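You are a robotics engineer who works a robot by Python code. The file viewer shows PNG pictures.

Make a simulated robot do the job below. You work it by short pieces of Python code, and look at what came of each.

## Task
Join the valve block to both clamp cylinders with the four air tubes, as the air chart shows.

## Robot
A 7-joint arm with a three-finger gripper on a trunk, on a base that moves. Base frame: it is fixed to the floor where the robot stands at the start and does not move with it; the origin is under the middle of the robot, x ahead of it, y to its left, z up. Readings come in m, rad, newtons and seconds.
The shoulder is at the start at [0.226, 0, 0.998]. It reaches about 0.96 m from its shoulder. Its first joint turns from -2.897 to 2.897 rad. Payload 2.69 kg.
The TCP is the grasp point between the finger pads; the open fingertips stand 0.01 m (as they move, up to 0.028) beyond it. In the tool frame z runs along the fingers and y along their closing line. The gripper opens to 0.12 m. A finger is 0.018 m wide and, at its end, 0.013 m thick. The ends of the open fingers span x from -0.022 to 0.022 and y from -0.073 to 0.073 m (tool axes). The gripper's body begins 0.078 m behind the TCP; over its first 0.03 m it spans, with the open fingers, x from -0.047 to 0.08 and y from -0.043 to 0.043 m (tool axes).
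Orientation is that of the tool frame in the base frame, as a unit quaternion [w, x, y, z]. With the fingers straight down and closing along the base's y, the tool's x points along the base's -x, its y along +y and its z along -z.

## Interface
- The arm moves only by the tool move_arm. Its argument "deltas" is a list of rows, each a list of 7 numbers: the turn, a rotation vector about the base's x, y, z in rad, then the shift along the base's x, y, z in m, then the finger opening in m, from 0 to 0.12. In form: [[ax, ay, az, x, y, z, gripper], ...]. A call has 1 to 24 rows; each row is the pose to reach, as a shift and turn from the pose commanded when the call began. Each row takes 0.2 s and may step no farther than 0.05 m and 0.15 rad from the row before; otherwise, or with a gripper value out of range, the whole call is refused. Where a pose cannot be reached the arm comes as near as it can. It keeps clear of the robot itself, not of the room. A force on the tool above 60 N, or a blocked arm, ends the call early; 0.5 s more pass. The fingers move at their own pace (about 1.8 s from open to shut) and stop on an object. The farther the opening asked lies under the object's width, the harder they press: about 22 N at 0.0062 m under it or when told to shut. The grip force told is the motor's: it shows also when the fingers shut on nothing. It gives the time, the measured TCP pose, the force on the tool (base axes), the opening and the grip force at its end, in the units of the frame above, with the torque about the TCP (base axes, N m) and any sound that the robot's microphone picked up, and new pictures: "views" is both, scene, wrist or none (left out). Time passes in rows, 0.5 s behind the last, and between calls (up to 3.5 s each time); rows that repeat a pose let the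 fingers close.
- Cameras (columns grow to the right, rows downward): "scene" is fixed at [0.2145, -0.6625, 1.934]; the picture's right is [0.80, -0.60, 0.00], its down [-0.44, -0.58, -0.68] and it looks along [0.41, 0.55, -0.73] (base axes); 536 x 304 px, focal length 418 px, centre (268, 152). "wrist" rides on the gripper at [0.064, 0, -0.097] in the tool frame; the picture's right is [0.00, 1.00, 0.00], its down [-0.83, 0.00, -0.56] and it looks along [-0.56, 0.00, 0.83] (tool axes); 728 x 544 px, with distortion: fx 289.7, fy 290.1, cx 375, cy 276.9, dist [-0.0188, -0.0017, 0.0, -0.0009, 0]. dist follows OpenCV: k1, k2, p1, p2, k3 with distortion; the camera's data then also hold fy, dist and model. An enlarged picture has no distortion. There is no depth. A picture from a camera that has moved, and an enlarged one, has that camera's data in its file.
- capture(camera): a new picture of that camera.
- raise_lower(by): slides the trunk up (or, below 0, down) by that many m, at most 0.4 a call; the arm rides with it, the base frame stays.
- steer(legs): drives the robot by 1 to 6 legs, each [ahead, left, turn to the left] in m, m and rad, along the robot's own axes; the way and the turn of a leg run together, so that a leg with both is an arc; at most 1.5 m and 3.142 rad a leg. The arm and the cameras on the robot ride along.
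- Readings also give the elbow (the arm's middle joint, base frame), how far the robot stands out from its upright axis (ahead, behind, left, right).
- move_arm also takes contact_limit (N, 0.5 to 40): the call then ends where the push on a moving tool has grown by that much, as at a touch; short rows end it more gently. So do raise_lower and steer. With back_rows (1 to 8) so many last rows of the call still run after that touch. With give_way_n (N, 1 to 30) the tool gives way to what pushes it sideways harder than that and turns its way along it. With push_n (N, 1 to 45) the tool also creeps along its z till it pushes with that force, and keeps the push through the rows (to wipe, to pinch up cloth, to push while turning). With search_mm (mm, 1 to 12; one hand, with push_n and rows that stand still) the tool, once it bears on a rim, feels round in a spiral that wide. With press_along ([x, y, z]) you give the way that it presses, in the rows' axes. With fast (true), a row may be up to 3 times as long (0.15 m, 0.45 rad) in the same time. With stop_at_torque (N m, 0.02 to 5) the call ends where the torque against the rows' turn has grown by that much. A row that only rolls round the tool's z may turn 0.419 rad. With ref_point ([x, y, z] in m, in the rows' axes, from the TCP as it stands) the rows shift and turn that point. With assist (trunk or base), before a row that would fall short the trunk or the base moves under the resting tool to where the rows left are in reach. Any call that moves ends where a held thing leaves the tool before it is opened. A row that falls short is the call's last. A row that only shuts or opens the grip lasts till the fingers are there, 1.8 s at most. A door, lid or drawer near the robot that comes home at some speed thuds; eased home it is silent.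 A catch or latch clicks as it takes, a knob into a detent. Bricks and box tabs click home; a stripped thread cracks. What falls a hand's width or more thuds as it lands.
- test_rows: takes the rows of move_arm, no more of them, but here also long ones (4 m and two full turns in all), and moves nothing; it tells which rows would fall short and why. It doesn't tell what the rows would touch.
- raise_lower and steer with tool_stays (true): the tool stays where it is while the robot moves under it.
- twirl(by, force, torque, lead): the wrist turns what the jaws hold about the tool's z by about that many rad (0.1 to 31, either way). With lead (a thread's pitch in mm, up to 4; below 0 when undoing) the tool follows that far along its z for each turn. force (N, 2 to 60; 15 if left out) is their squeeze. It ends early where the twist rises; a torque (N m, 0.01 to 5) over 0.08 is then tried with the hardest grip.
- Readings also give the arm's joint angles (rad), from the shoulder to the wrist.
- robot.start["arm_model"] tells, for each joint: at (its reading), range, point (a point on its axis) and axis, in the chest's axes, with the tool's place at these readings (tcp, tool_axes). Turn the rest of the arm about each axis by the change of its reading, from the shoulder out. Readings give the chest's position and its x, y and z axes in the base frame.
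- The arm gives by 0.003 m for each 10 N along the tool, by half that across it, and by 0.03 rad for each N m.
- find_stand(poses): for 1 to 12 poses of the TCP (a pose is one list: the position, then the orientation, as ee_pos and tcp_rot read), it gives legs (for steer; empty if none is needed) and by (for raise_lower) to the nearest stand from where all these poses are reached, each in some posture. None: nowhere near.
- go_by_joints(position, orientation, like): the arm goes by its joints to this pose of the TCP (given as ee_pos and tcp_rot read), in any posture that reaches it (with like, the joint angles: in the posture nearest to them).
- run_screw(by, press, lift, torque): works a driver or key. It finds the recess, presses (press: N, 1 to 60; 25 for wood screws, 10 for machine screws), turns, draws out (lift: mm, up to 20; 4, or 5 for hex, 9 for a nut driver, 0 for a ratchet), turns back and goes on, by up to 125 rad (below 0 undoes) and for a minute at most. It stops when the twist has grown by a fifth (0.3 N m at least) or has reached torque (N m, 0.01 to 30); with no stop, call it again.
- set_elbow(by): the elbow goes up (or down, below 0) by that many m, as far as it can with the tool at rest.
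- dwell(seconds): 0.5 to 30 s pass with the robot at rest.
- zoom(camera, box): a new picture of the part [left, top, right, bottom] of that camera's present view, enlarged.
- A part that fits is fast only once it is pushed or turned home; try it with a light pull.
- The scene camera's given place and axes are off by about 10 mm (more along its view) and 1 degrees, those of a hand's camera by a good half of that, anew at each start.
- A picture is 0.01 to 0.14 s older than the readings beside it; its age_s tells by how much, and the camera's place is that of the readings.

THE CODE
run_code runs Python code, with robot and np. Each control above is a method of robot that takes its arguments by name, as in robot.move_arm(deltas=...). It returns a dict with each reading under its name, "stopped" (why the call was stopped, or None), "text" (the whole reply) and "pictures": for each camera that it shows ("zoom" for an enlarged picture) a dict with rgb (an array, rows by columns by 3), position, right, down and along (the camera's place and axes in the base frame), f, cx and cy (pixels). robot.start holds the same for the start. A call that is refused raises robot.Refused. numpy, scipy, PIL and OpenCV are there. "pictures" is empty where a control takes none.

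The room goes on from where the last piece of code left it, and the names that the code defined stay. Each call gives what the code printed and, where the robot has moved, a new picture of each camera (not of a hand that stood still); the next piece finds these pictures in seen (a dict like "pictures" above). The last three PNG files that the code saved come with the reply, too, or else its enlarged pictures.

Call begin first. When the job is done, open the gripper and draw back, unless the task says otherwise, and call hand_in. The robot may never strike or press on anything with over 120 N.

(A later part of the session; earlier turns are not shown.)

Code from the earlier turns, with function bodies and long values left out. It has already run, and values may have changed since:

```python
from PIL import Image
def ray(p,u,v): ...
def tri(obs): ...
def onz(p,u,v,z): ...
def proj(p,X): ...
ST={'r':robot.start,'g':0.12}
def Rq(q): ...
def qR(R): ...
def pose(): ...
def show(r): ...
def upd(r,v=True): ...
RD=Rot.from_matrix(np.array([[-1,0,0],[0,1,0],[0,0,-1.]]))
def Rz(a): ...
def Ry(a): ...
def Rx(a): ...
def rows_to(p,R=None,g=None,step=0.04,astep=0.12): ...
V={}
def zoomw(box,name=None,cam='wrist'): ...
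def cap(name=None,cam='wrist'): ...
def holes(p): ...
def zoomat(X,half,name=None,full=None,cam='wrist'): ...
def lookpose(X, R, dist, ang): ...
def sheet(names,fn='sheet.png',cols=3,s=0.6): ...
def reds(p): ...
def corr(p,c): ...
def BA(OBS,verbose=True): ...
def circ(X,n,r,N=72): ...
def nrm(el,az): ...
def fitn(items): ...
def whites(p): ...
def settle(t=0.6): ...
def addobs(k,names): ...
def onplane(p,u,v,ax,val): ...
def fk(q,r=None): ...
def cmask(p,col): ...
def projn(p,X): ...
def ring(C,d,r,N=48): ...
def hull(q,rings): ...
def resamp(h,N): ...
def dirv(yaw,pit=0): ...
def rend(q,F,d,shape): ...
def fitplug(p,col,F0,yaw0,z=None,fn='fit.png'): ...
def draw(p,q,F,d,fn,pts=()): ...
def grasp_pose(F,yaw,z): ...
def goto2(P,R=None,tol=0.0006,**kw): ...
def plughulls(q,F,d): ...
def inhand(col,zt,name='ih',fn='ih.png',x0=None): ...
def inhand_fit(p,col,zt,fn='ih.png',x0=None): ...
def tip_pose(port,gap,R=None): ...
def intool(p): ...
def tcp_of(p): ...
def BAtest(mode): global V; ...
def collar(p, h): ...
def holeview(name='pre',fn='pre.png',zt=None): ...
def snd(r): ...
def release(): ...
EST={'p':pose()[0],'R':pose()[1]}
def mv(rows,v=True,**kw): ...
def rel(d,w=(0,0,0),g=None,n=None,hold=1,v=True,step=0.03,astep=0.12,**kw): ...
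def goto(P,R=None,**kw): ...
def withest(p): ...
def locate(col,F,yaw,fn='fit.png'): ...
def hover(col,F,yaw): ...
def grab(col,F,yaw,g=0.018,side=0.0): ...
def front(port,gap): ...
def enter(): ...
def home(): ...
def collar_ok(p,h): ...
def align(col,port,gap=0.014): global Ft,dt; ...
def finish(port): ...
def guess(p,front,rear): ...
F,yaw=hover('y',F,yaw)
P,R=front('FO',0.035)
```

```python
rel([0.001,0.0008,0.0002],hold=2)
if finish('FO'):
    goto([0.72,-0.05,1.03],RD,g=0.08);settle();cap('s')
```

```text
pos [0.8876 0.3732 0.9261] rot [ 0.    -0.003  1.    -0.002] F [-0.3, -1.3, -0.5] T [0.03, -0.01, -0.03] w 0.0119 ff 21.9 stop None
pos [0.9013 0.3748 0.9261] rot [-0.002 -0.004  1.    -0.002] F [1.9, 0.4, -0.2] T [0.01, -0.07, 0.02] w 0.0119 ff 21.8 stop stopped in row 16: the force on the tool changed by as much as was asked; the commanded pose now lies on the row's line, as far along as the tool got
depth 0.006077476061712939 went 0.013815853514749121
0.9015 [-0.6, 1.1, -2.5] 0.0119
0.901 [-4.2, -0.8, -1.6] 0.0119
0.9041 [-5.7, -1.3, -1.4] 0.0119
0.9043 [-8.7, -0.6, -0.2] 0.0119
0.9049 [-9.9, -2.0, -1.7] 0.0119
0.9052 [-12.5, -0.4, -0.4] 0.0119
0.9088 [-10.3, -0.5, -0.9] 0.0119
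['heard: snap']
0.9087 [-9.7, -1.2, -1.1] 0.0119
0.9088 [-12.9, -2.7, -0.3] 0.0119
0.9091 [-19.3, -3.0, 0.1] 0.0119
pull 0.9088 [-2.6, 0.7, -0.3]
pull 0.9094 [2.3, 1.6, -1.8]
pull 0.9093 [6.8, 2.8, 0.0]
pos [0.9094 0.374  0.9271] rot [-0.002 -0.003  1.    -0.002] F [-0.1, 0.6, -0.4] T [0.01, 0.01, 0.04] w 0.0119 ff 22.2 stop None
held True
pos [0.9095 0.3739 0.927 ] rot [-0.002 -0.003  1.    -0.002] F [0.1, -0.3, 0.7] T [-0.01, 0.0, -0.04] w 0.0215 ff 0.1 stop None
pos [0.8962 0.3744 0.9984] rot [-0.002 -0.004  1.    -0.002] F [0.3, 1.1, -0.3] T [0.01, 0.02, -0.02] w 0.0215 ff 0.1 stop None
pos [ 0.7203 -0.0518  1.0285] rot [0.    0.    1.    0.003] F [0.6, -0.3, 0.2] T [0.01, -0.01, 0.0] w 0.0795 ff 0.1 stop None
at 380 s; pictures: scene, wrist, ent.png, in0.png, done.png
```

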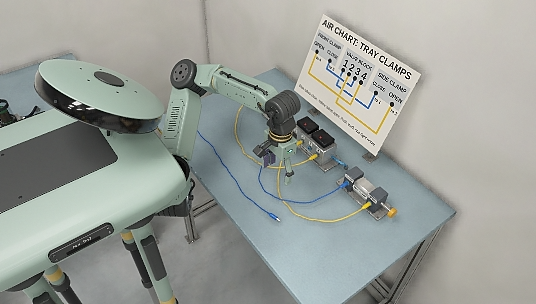

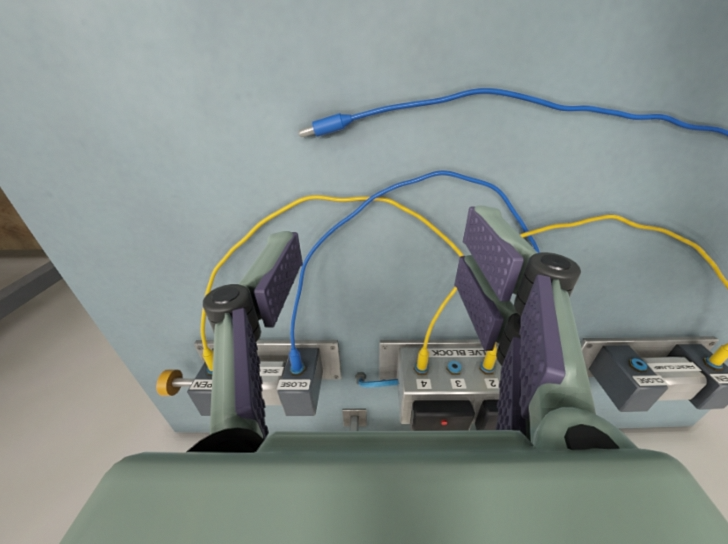

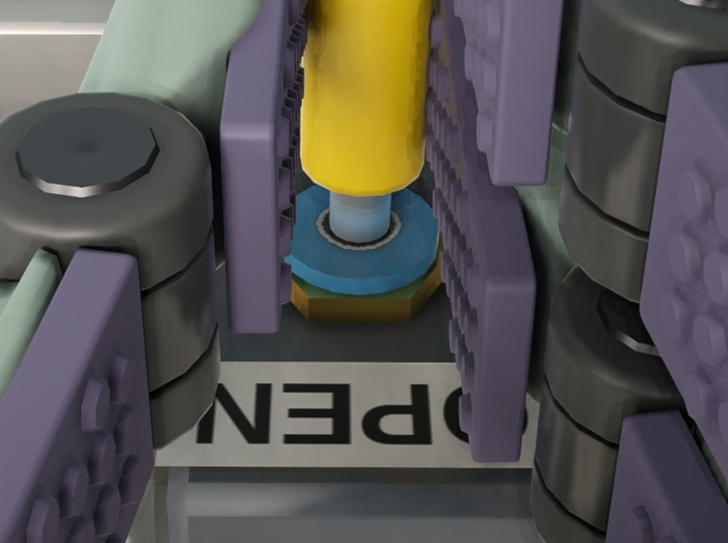

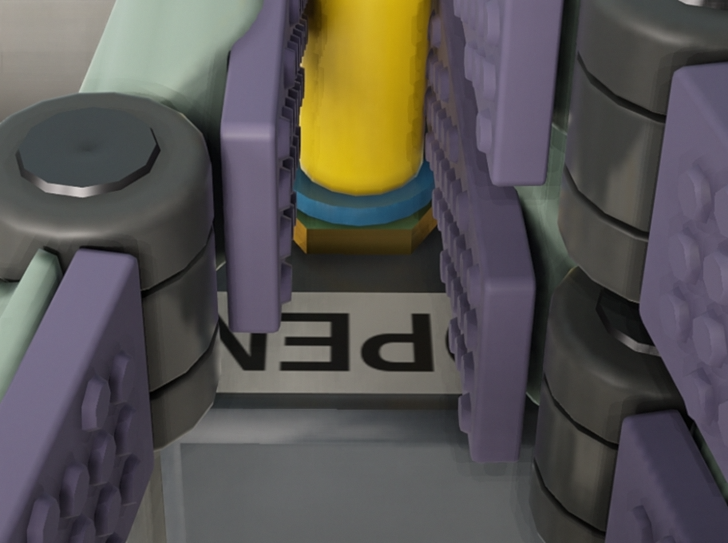

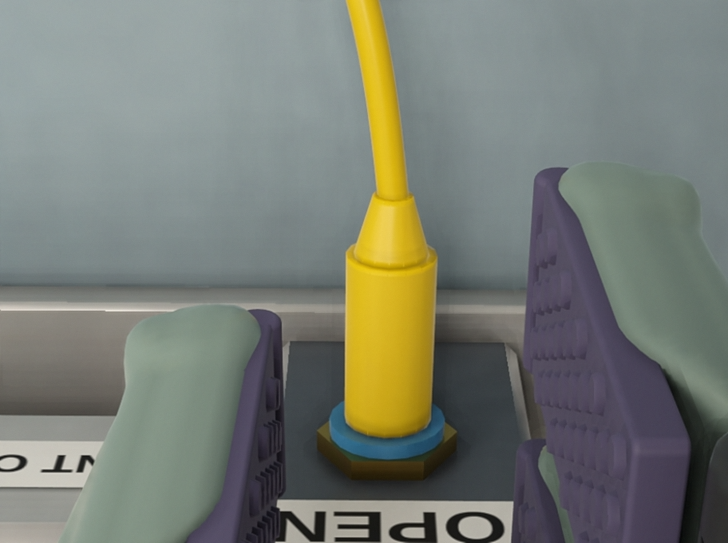

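```python
F,yaw=guess(V['s'],(314,129.5),(351,119))
P,R=grasp_pose(F,yaw,0.888)
print(robot.test_rows(deltas=[list((R*EST['R'].inv()).as_rotvec())+list(P-EST['p'])+[0.03]])['text'])
F,yaw=hover('b',F,yaw);print(ST['r']['joint angles'])
GX=0.0245
Ft,dt=grab('b',F,yaw)
```

```text
[ 0.6842 -0.1039  0.866 ] -75.8302425042812
every row is in reach
pos [ 0.6775 -0.0789  0.9262] rot [-0.002  0.614  0.79   0.   ] F [-0.4, 0.7, -0.5] T [-0.01, 0.02, 0.0] w 0.0296 ff 0.0 stop None
plug [ 0.6842 -0.1047  0.866 ] -75.31227878003574
[-0.764, 1.815, 1.112, 2.382, -2.073, -1.691, -0.382]
plug [ 0.6834 -0.1046  0.866 ] -75.7050757611909
pos [ 0.6778 -0.0815  0.8906] rot [-0.001  0.613  0.79   0.   ] F [-0.7, 1.1, 0.5] T [-0.02, 0.05, 0.02] w 0.0177 ff 0.2 stop None
pos [ 0.6781 -0.0809  0.8897] rot [-0.001  0.613  0.79   0.   ] F [-0.3, -1.2, 0.5] T [-0.02, -0.01, 0.0] w 0.0177 ff 0.1 stop None
pos [ 0.6781 -0.0808  0.889 ] rot [-0.001  0.613  0.79   0.   ] F [-1.1, 0.9, 0.6] T [0.02, -0.02, 0.01] w 0.0177 ff 0.1 stop None
pos [ 0.6769 -0.0804  0.8868] rot [-0.001  0.613  0.79   0.   ] F [-0.6, -0.3, 0.3] T [0.0, -0.02, 0.0] w 0.0177 ff 0.1 stop None
pos [ 0.6771 -0.0804  0.8867] rot [0.    0.613 0.79  0.   ] F [-2.1, 2.7, 6.0] T [-0.02, -0.04, 0.01] w 0.0177 ff 0.0 stop None
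pos [ 0.6773 -0.0818  0.8868] rot [ 0.     0.614  0.789 -0.001] F [-0.3, 0.3, 5.4] T [-0.05, 0.03, -0.01] w 0.0121 ff 21.6 stop None
pos [ 0.6785 -0.0819  0.9009] rot [-0.001  0.614  0.789  0.   ] F [0.3, 0.4, -0.6] T [0.03, -0.01, 0.0] w 0.0121 ff 22.4 stop None
pos [ 0.6785 -0.0819  0.9008] rot [-0.001  0.614  0.789  0.   ] F [0.3, 0.2, -0.8] T [0.01, 0.01, -0.02] w 0.0121 ff 21.5 stop None
in hand [-0.0246 -0.0006  0.0208] [-0.9998 -0.0177 -0.    ]
at 395 s; pictures: scene, wrist, fit.png, ih.png
```

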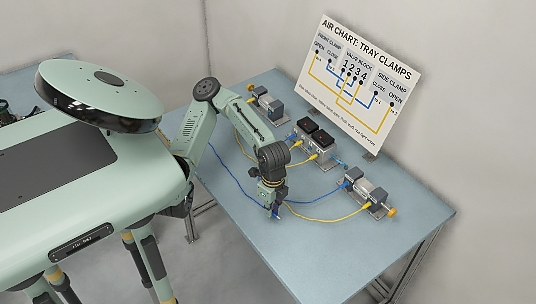

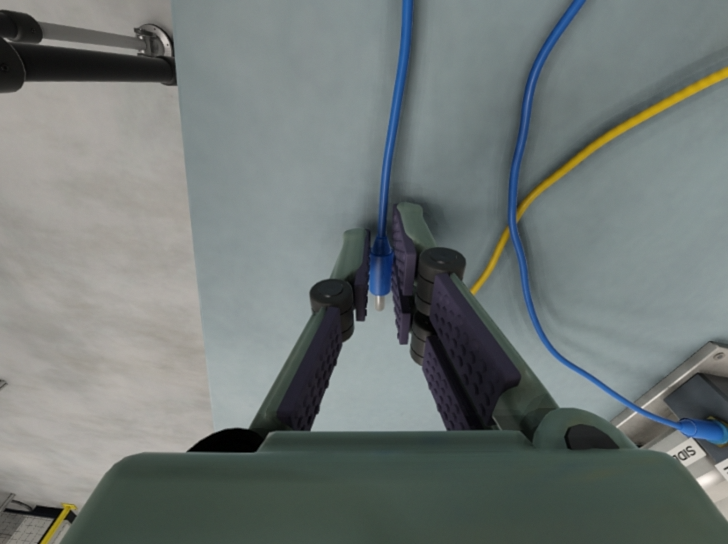

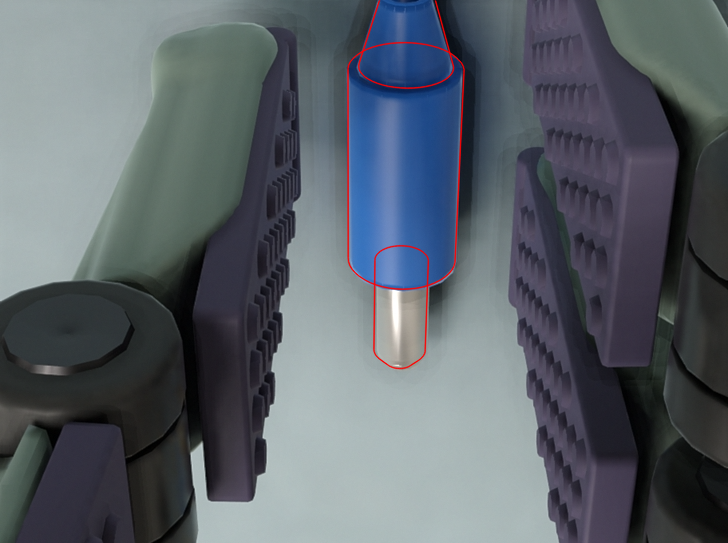

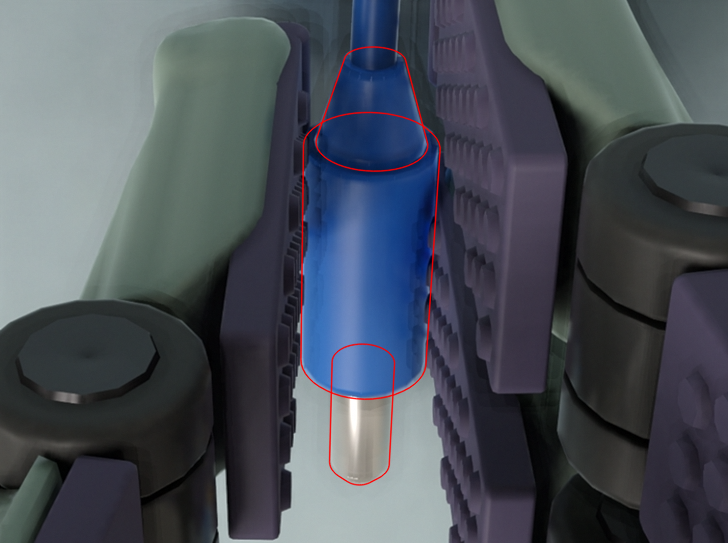

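```python
goto([0.69,-0.07,0.95],step=0.015)
goto([0.78,0.0,0.965],Rz(-30)*RD,step=0.015,astep=0.1)
P,R=front('3',0.022)
goto(P+[0,0,0.028],R,step=0.012,astep=0.1)
zoomw([170,90,400,280],'m2','scene')
```

```text
pos [ 0.6901 -0.0694  0.9511] rot [ 0.001  0.614  0.789 -0.001] F [0.0, -0.2, -0.6] T [-0.05, 0.01, -0.02] w 0.0121 ff 22.0 stop None
pos [0.7787 0.0005 0.9647] rot [0.    0.259 0.966 0.   ] F [-0.1, 0.1, 0.2] T [0.02, -0.03, 0.01] w 0.0121 ff 21.5 stop None
pos [0.8764 0.0443 0.955 ] rot [ 0.001  0.     1.    -0.001] F [0.8, 0.7, -0.2] T [0.03, -0.01, -0.02] w 0.0121 ff 21.7 stop None
at 401 s; pictures: scene, wrist, 577_zoom.png
```

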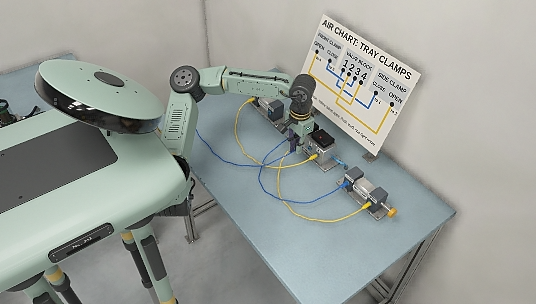

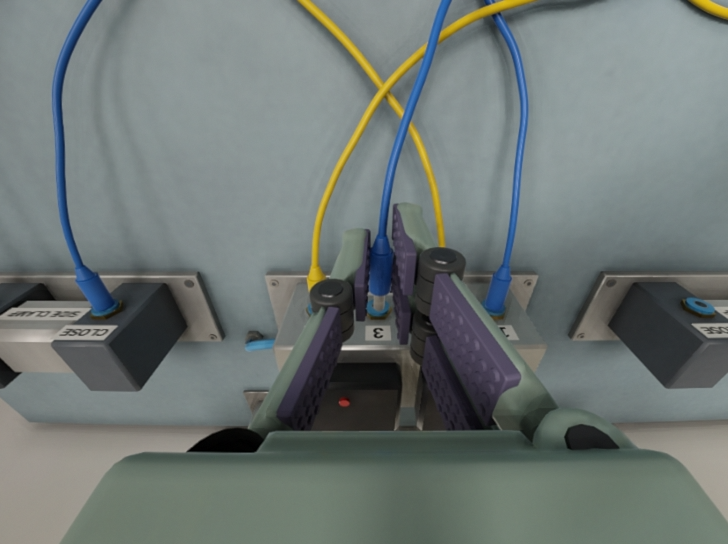

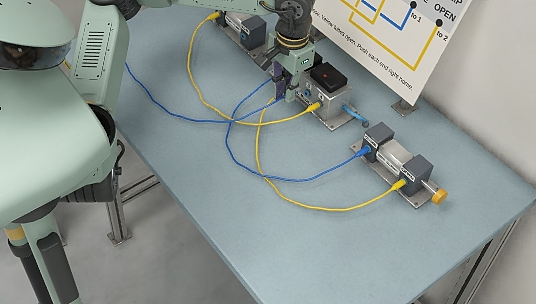

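```python
P,R=front('3',0.016);goto(P+[0,0,0.008],R,step=0.008)
e=align('b','3')
```

```text
pos [0.8813 0.0449 0.936 ] rot [ 0.002 -0.004  1.     0.   ] F [0.4, 0.0, -0.6] T [-0.04, 0.02, 0.01] w 0.0121 ff 22.1 stop None
pos [0.8835 0.0433 0.9278] rot [ 0.002 -0.004  1.     0.   ] F [0.2, 0.1, 0.6] T [-0.01, -0.02, 0.0] w 0.0121 ff 21.6 stop None
in hand now [-0.024  -0.0007  0.0208] [-0.9998 -0.0203 -0.    ] shift [ 0.0006 -0.0001  0.    ]
hole-tip [-0.014   0.0002  0.0005] est z 0.0003452620900636916
collar sym True
pos [0.8883 0.0424 0.9252] rot [ 0.002 -0.004  1.     0.   ] F [-0.3, 0.1, 0.0] T [-0.02, -0.03, 0.02] w 0.0121 ff 21.7 stop None
hole-tip [-0.0086  0.0002 -0.0007] est z -0.0008476137713659959
at 405 s; pictures: scene, wrist, ih.png, pre.png
```

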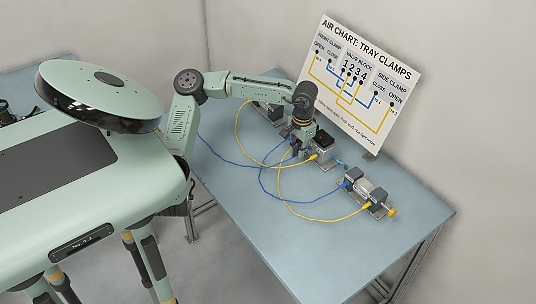

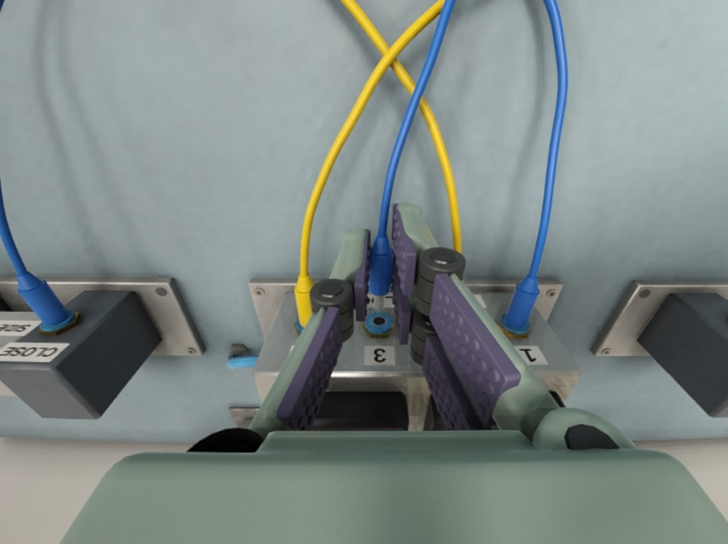

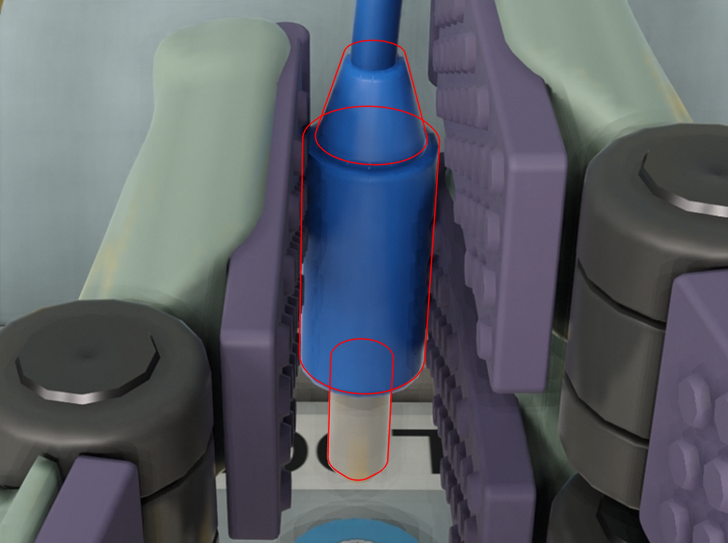

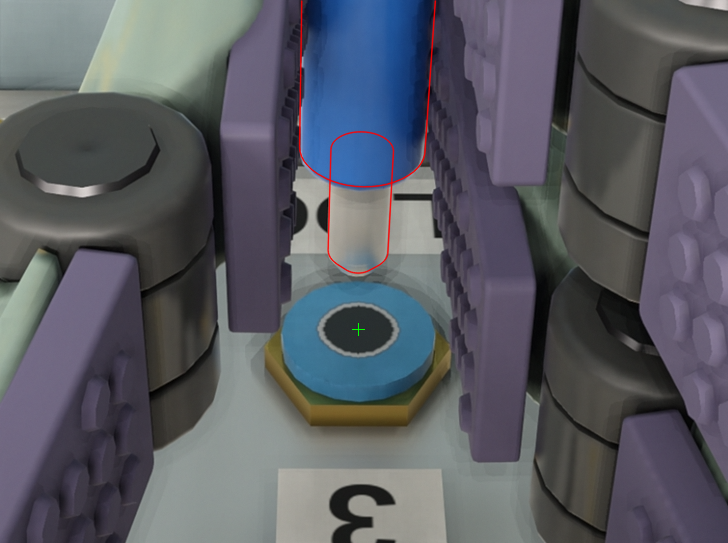

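```python
rel([0.0015,0.0001,0.0002],hold=2)
if finish('3'):
    goto([0.74,0.33,1.03],RD,g=0.08);settle();cap('s')
```

```text
pos [0.8909 0.045  0.9253] rot [ 0.002 -0.004  1.     0.   ] F [-0.3, 0.8, -0.2] T [0.02, 0.01, 0.01] w 0.0121 ff 22.2 stop None
pos [0.9014 0.042  0.9253] rot [ 0.002 -0.004  1.     0.   ] F [-0.9, 0.4, -1.4] T [-0.02, 0.0, -0.03] w 0.0121 ff 21.9 stop stopped in row 15: the force on the tool changed by as much as was asked; the commanded pose now lies on the row's line, as far along as the tool got
depth 0.003340185377507021 went 0.01119648268640594
0.9014 [-3.7, 0.0, 2.1] 0.0121
0.9031 [-3.7, 1.1, 1.2] 0.0121
0.9042 [-5.4, 1.1, 0.0] 0.0121
0.9044 [-7.1, 1.3, -0.2] 0.0121
0.9053 [-9.7, 3.3, 0.0] 0.0121
0.9071 [-12.0, 2.1, -0.2] 0.0121
0.91 [-10.8, 0.8, 2.2] 0.0121
['heard: snap']
0.9113 [-10.0, 1.4, 1.2] 0.0121
0.9109 [-12.6, 2.1, 2.5] 0.0121
0.911 [-15.3, 2.6, 1.9] 0.0121
pull 0.9108 [-2.5, 1.8, -0.5]
pull 0.9106 [1.2, 2.4, 1.3]
pull 0.9105 [6.2, -0.5, -0.7]
pos [0.9106 0.0443 0.9251] rot [ 0.002 -0.004  1.     0.   ] F [0.0, 0.3, 2.4] T [-0.03, -0.01, 0.02] w 0.0121 ff 22.1 stop None
held True
pos [0.9115 0.0433 0.9257] rot [ 0.    -0.004  1.     0.003] F [0.6, -0.2, 0.5] T [0.0, 0.01, -0.01] w 0.0218 ff 0.1 stop None
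pos [0.8976 0.0427 0.9975] rot [ 0.    -0.004  1.     0.003] F [-0.4, -0.1, 0.3] T [0.02, 0.03, -0.01] w 0.0218 ff 0.2 stop None
pos [0.7417 0.3312 1.0298] rot [ 0.     0.003  1.    -0.003] F [-0.8, -0.7, 0.4] T [-0.01, 0.0, 0.02] w 0.0793 ff 0.1 stop None
at 428 s; pictures: scene, wrist, ent.png, in0.png, done.png
```

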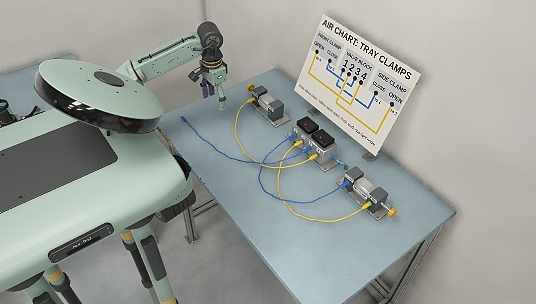

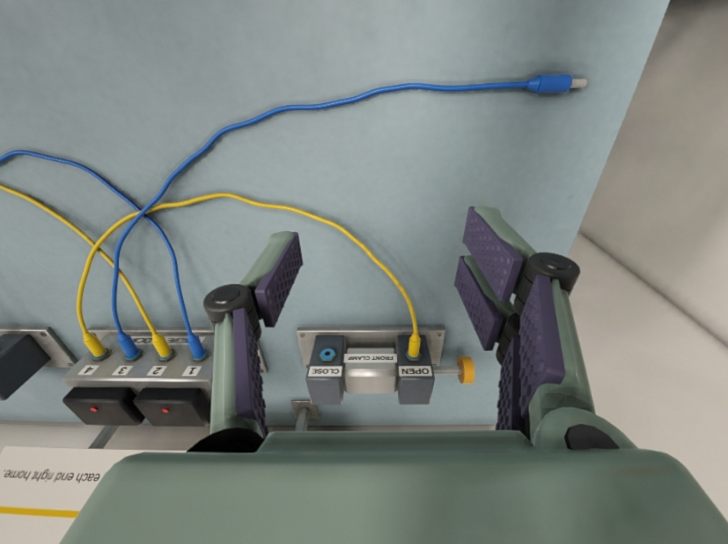

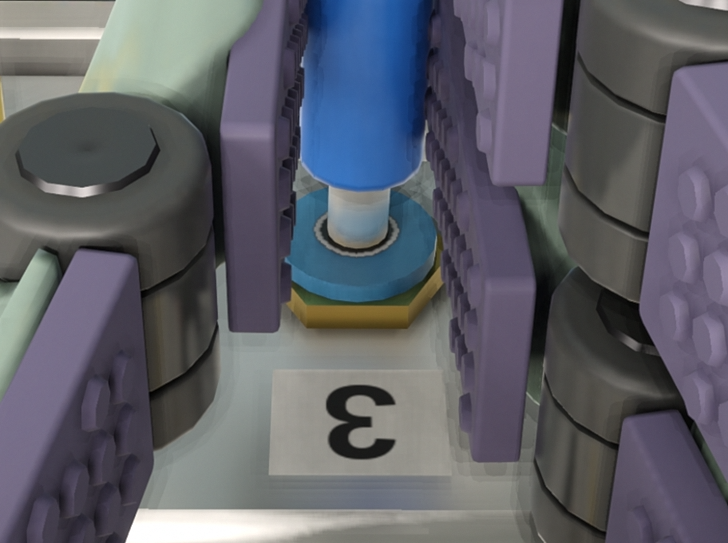

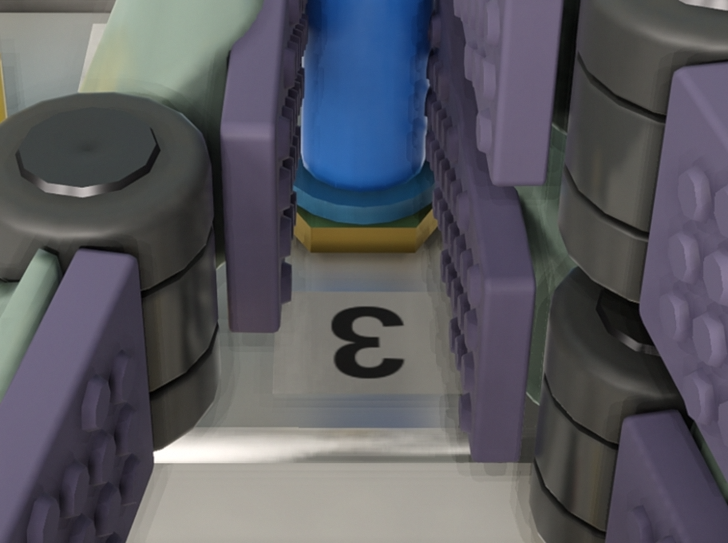

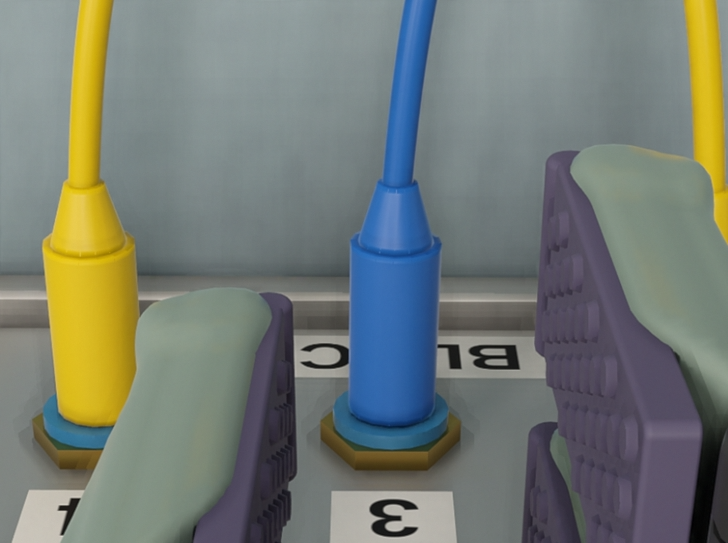

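```python
F,yaw=guess(V['s'],(571,83.5),(526,84.5))
P,R=grasp_pose(F,yaw,0.888)
t=robot.test_rows(deltas=[list((R*EST['R'].inv()).as_rotvec())+list(P-EST['p'])+[0.03]])['text'];print(t)
if 'every row' in t:
    F,yaw=hover('b',F,yaw);print(ST['r']['joint angles'],ST['r']['elbow'])
    GX=0.025
    Ft,dt=grab('b',F,yaw)
```

```text
[0.6715 0.4812 0.866 ] 91.98440648511821
every row is in reach
pos [0.6704 0.4569 0.9247] rot [-0.001  0.72  -0.694  0.001] F [0.1, 0.0, -0.1] T [0.0, 0.01, 0.01] w 0.0305 ff 0.0 stop None
plug [0.6721 0.4797 0.866 ] 92.22581039948327
[-1.965, 1.799, 1.325, 1.833, -1.862, -1.738, -1.524] [0.3215, 0.3988, 1.0896]
plug [0.6713 0.4794 0.866 ] 92.0370811673486
pos [0.6728 0.4544 0.8895] rot [-0.001  0.72  -0.694  0.   ] F [0.1, 0.5, 0.2] T [-0.01, 0.02, 0.0] w 0.0186 ff 0.0 stop None
pos [0.6735 0.4543 0.89  ] rot [-0.001  0.72  -0.694  0.   ] F [0.1, -0.3, 0.4] T [0.0, -0.05, 0.01] w 0.0186 ff 0.1 stop None
pos [0.6741 0.4531 0.888 ] rot [-0.001  0.72  -0.694  0.   ] F [0.6, -0.2, 0.9] T [-0.03, -0.01, -0.02] w 0.0186 ff 0.0 stop None
pos [0.6741 0.4531 0.888 ] rot [-0.001  0.72  -0.694  0.   ] F [-0.1, -0.4, 2.4] T [-0.01, 0.03, -0.03] w 0.0186 ff 0.0 stop None
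pos [0.6741 0.4531 0.888 ] rot [-0.001  0.72  -0.694  0.   ] F [-0.8, -0.2, 4.9] T [-0.06, 0.03, 0.02] w 0.0186 ff 0.0 stop None
pos [0.6728 0.4544 0.8874] rot [-0.001  0.72  -0.694  0.   ] F [-0.5, -0.1, 5.0] T [-0.02, 0.02, -0.02] w 0.0123 ff 21.6 stop None
pos [0.6742 0.4535 0.9006] rot [-0.001  0.72  -0.694  0.   ] F [-0.3, -0.4, 0.1] T [-0.02, -0.01, 0.01] w 0.0123 ff 21.9 stop None
pos [0.6742 0.4536 0.9004] rot [-0.001  0.72  -0.694  0.   ] F [-0.5, -0.5, -0.5] T [0.0, 0.02, -0.03] w 0.0123 ff 21.7 stop None
in hand [-0.0244 -0.0005  0.0208] [-1.     -0.0075 -0.    ]
at 444 s; pictures: scene, wrist, fit.png, ih.png
```

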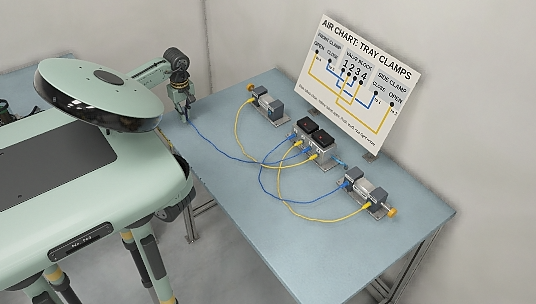

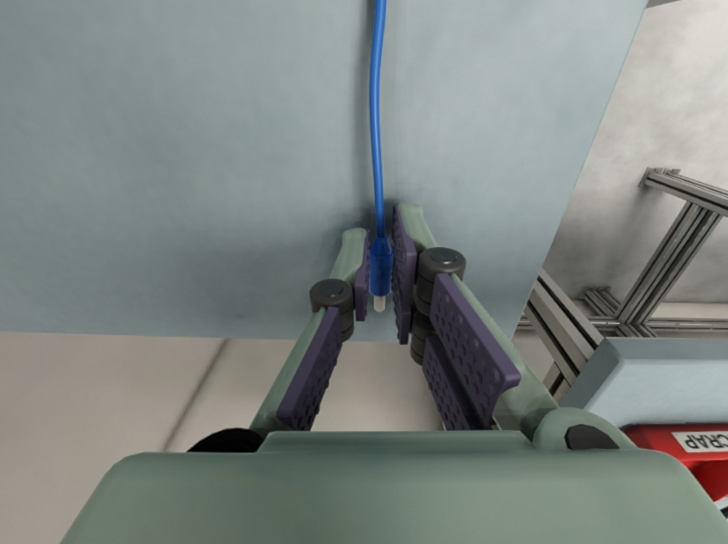

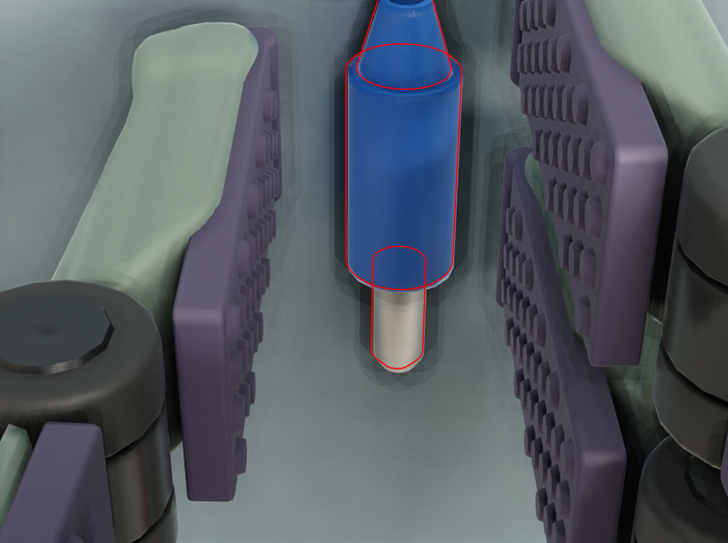

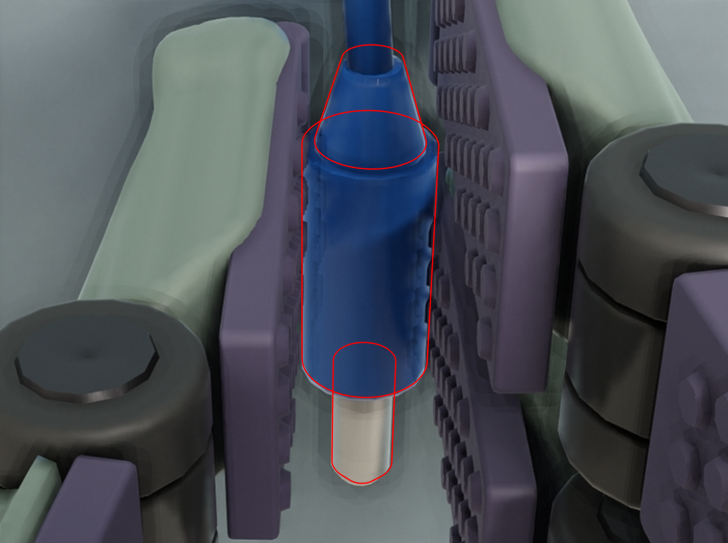

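```python
goto([0.685,0.44,0.945],step=0.015)
goto([0.79,0.35,0.96],Rz(20)*RD,step=0.015,astep=0.1)
P,R=front('FC',0.03)
goto(P+[0,0,0.022],R,step=0.012,astep=0.1)
P,R=front('FC',0.02);goto(P+[0,0,0.005],R,step=0.008)
e=align('b','FC')
```

```text
pos [0.6832 0.4403 0.944 ] rot [-0.001  0.72  -0.694  0.   ] F [0.5, 0.5, -0.1] T [0.01, -0.03, 0.0] w 0.0123 ff 21.9 stop None
pos [0.7901 0.3498 0.9604] rot [-0.001 -0.171  0.985  0.001] F [-0.4, -0.4, -0.9] T [-0.01, 0.0, -0.02] w 0.0116 ff 21.6 stop None
pos [0.8661 0.2746 0.9494] rot [ 0.003 -0.001  1.     0.001] F [0.2, -0.5, -0.3] T [0.03, 0.0, -0.06] w 0.0116 ff 21.4 stop None
pos [0.875  0.274  0.9328] rot [-0.001 -0.003  1.     0.003] F [-0.1, 0.4, 0.3] T [-0.03, -0.01, -0.02] w 0.0118 ff 21.6 stop None
pos [0.8816 0.272  0.9278] rot [-0.001 -0.003  1.     0.003] F [0.5, 0.6, 0.8] T [-0.01, -0.01, -0.01] w 0.0118 ff 22.1 stop None
in hand now [-0.0246 -0.0006  0.0208] [-0.9999 -0.0136 -0.    ] shift [-0.0001 -0.0001  0.    ]
hole-tip [-0.0147  0.0004  0.0015] est z 0.00018162769545659874
collar sym True
pos [0.8874 0.2732 0.925 ] rot [-0.001 -0.003  1.     0.003] F [0.1, 0.2, 0.0] T [0.02, 0.02, -0.03] w 0.0118 ff 22.1 stop None
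hole-tip [-0.0097 -0.0001 -0.0006] est z -0.0014744655543779128
at 455 s; pictures: scene, wrist, ih.png, pre.png
```

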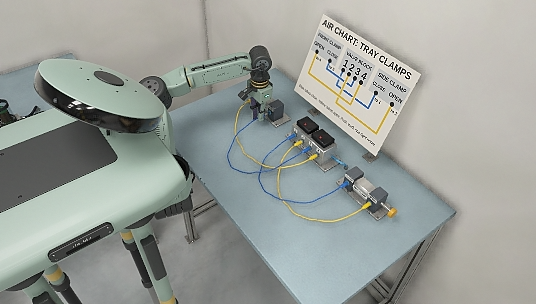

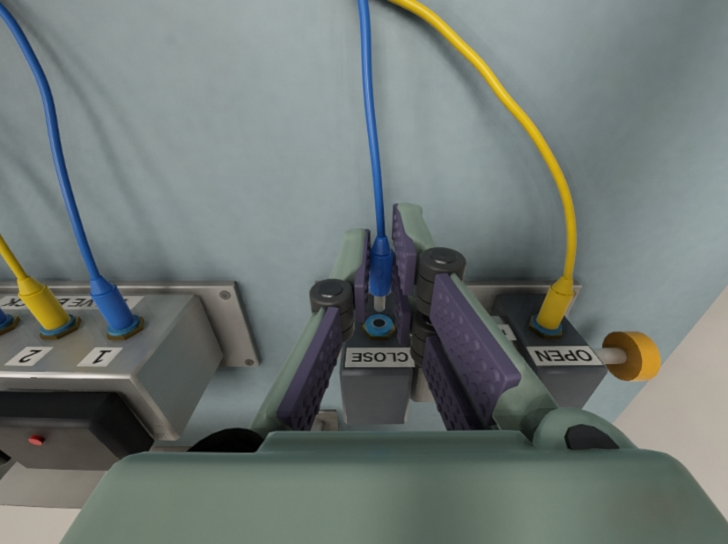

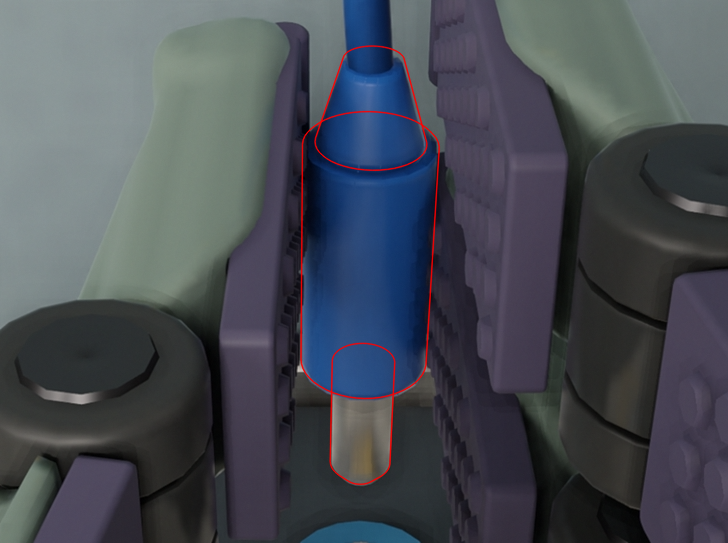

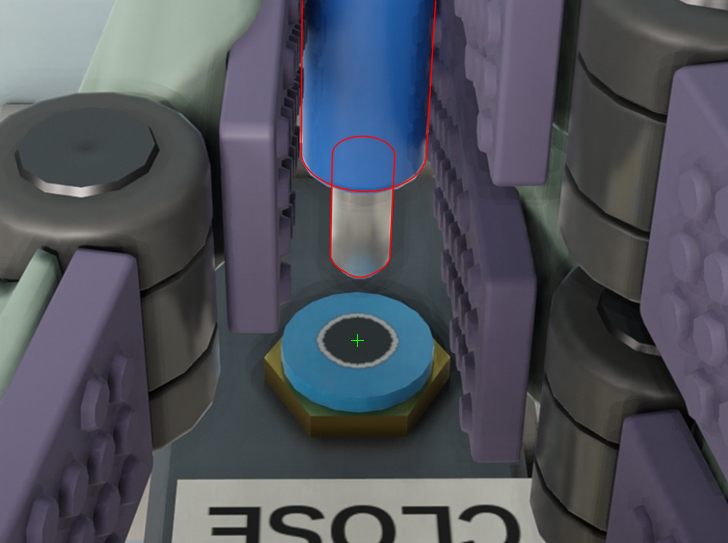

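```python
rel([0.002,-0.0001,0.0004],hold=2)
if finish('FC'):
    goto([0.78,0.07,1.10],RD,g=0.12);settle();cap('s')
```

```text
pos [0.8879 0.2742 0.9262] rot [-0.001 -0.003  1.     0.003] F [0.5, 0.4, 0.4] T [-0.01, -0.02, 0.02] w 0.0118 ff 21.6 stop None
pos [0.9    0.2735 0.9263] rot [-0.004 -0.001  1.     0.002] F [-1.2, -0.5, 0.0] T [-0.05, 0.03, 0.0] w 0.0118 ff 22.0 stop stopped in row 15: the force on the tool changed by as much as was asked; the commanded pose now lies on the row's line, as far along as the tool got
depth 0.004392657474009742 went 0.011400478096443734
0.9022 [-2.7, -0.6, -0.8] 0.0118
0.9027 [-3.5, -1.1, 0.3] 0.0118
0.9031 [-5.4, -0.2, 0.5] 0.0118
0.9035 [-6.3, 0.3, 0.4] 0.0118
0.9051 [-9.5, -1.0, 0.0] 0.0118
0.9056 [-12.5, -1.2, 0.0] 0.0118
['heard: snap']
0.9088 [-9.2, -0.9, 1.0] 0.0118
0.9088 [-9.6, -1.5, 1.9] 0.0118
0.9091 [-12.6, -1.2, 2.6] 0.0118
0.9092 [-16.8, -3.2, 2.3] 0.0118
pull 0.9089 [-4.3, -0.7, -0.3]
pull 0.9088 [-0.2, -0.5, 0.3]
pull 0.9101 [4.3, 1.2, -0.5]
pull 0.9101 [6.0, -0.2, 0.1]
pos [0.9101 0.2737 0.9262] rot [ 0.001 -0.001  1.    -0.001] F [-0.5, 0.2, -0.6] T [-0.03, -0.03, -0.03] w 0.0118 ff 21.5 stop None
held True
pos [0.91   0.2738 0.9261] rot [-0.003 -0.002  1.     0.001] F [0.2, 1.0, -0.7] T [-0.03, 0.01, -0.04] w 0.0215 ff 0.1 stop None
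pos [0.8941 0.2738 1.0001] rot [-0.002 -0.001  1.     0.001] F [0.2, 0.0, -0.8] T [-0.01, 0.0, 0.0] w 0.0215 ff 0.1 stop None
pos [0.7794 0.0711 1.0981] rot [ 0.004 -0.001  1.    -0.001] F [0.5, 0.4, -0.1] T [0.0, -0.01, 0.02] w 0.1199 ff 0.0 stop None
at 477 s; pictures: scene, wrist, ent.png, in0.png, done.png
```

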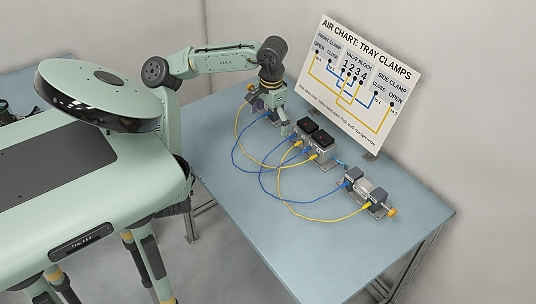

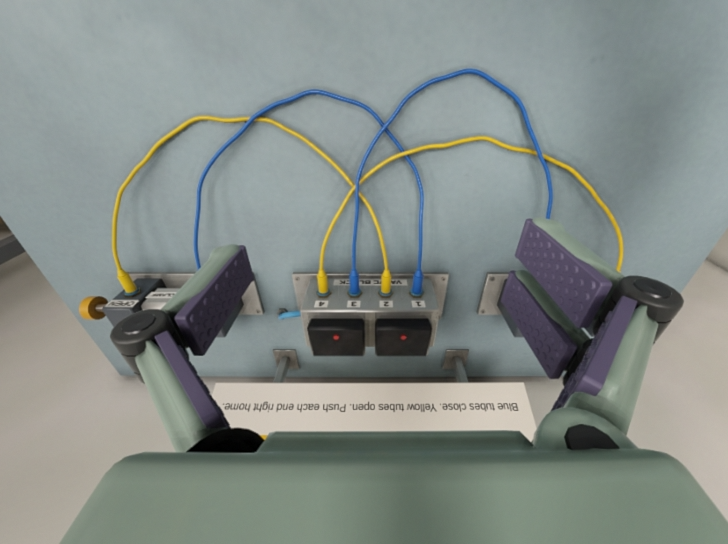

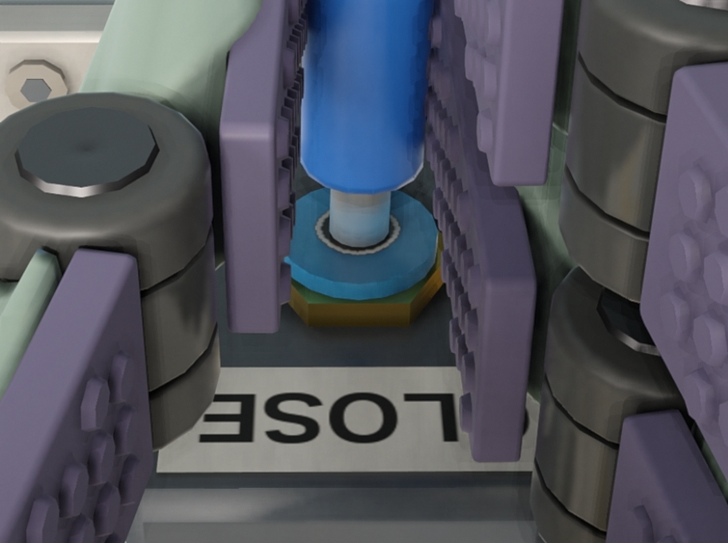

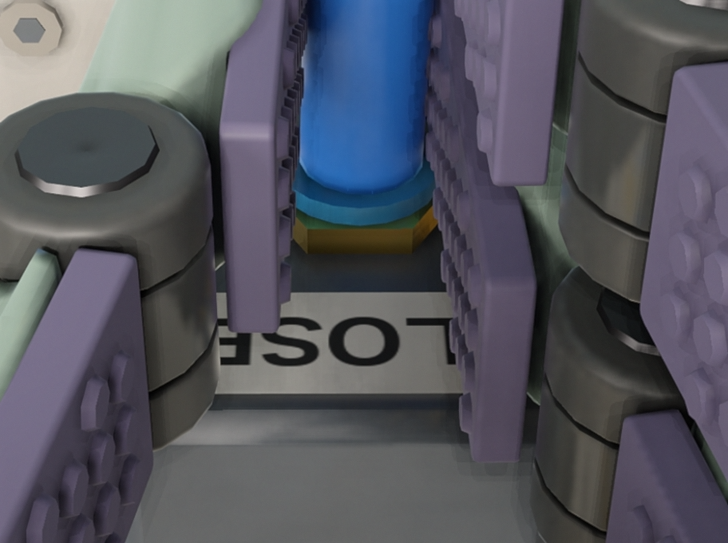

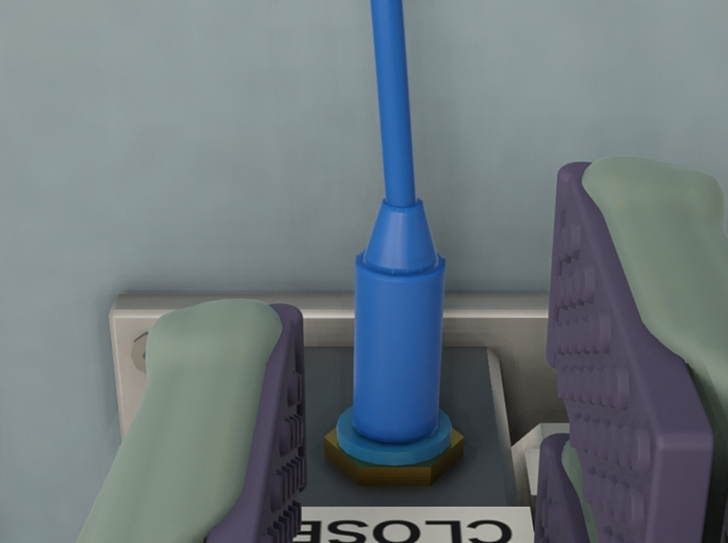

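```python
for nm,y,half in [('eF',0.323,95),('eV',0.063,105),('eS',-0.197,95)]:
    goto([0.93,y,1.05],RD,v=False,hold=2);settle(0.5)
    zoomat([0.925,y,0.905],half,nm)
goto([0.72,-0.1,1.12],RD,g=0.12,hold=2)
sheet(['eF','eV','eS'],'final.png',cols=2,s=1.0)
p=zoomw([302,28,412,138],'chart','scene');Image.fromarray(p['rgb']).resize((1072,608),Image.LANCZOS).save('chart.png')
p=zoomw([220,80,410,235],'all','scene');Image.fromarray(p['rgb']).resize((1072,608),Image.LANCZOS).save('all.png')
```

```text
pos [ 0.7209 -0.102   1.1194] rot [ 0.    -0.001  1.     0.002] F [0.3, -0.1, 0.4] T [0.0, 0.02, 0.01] w 0.1199 ff 0.0 stop None
at 488 s; pictures: scene, wrist, final.png, chart.png, all.png
```

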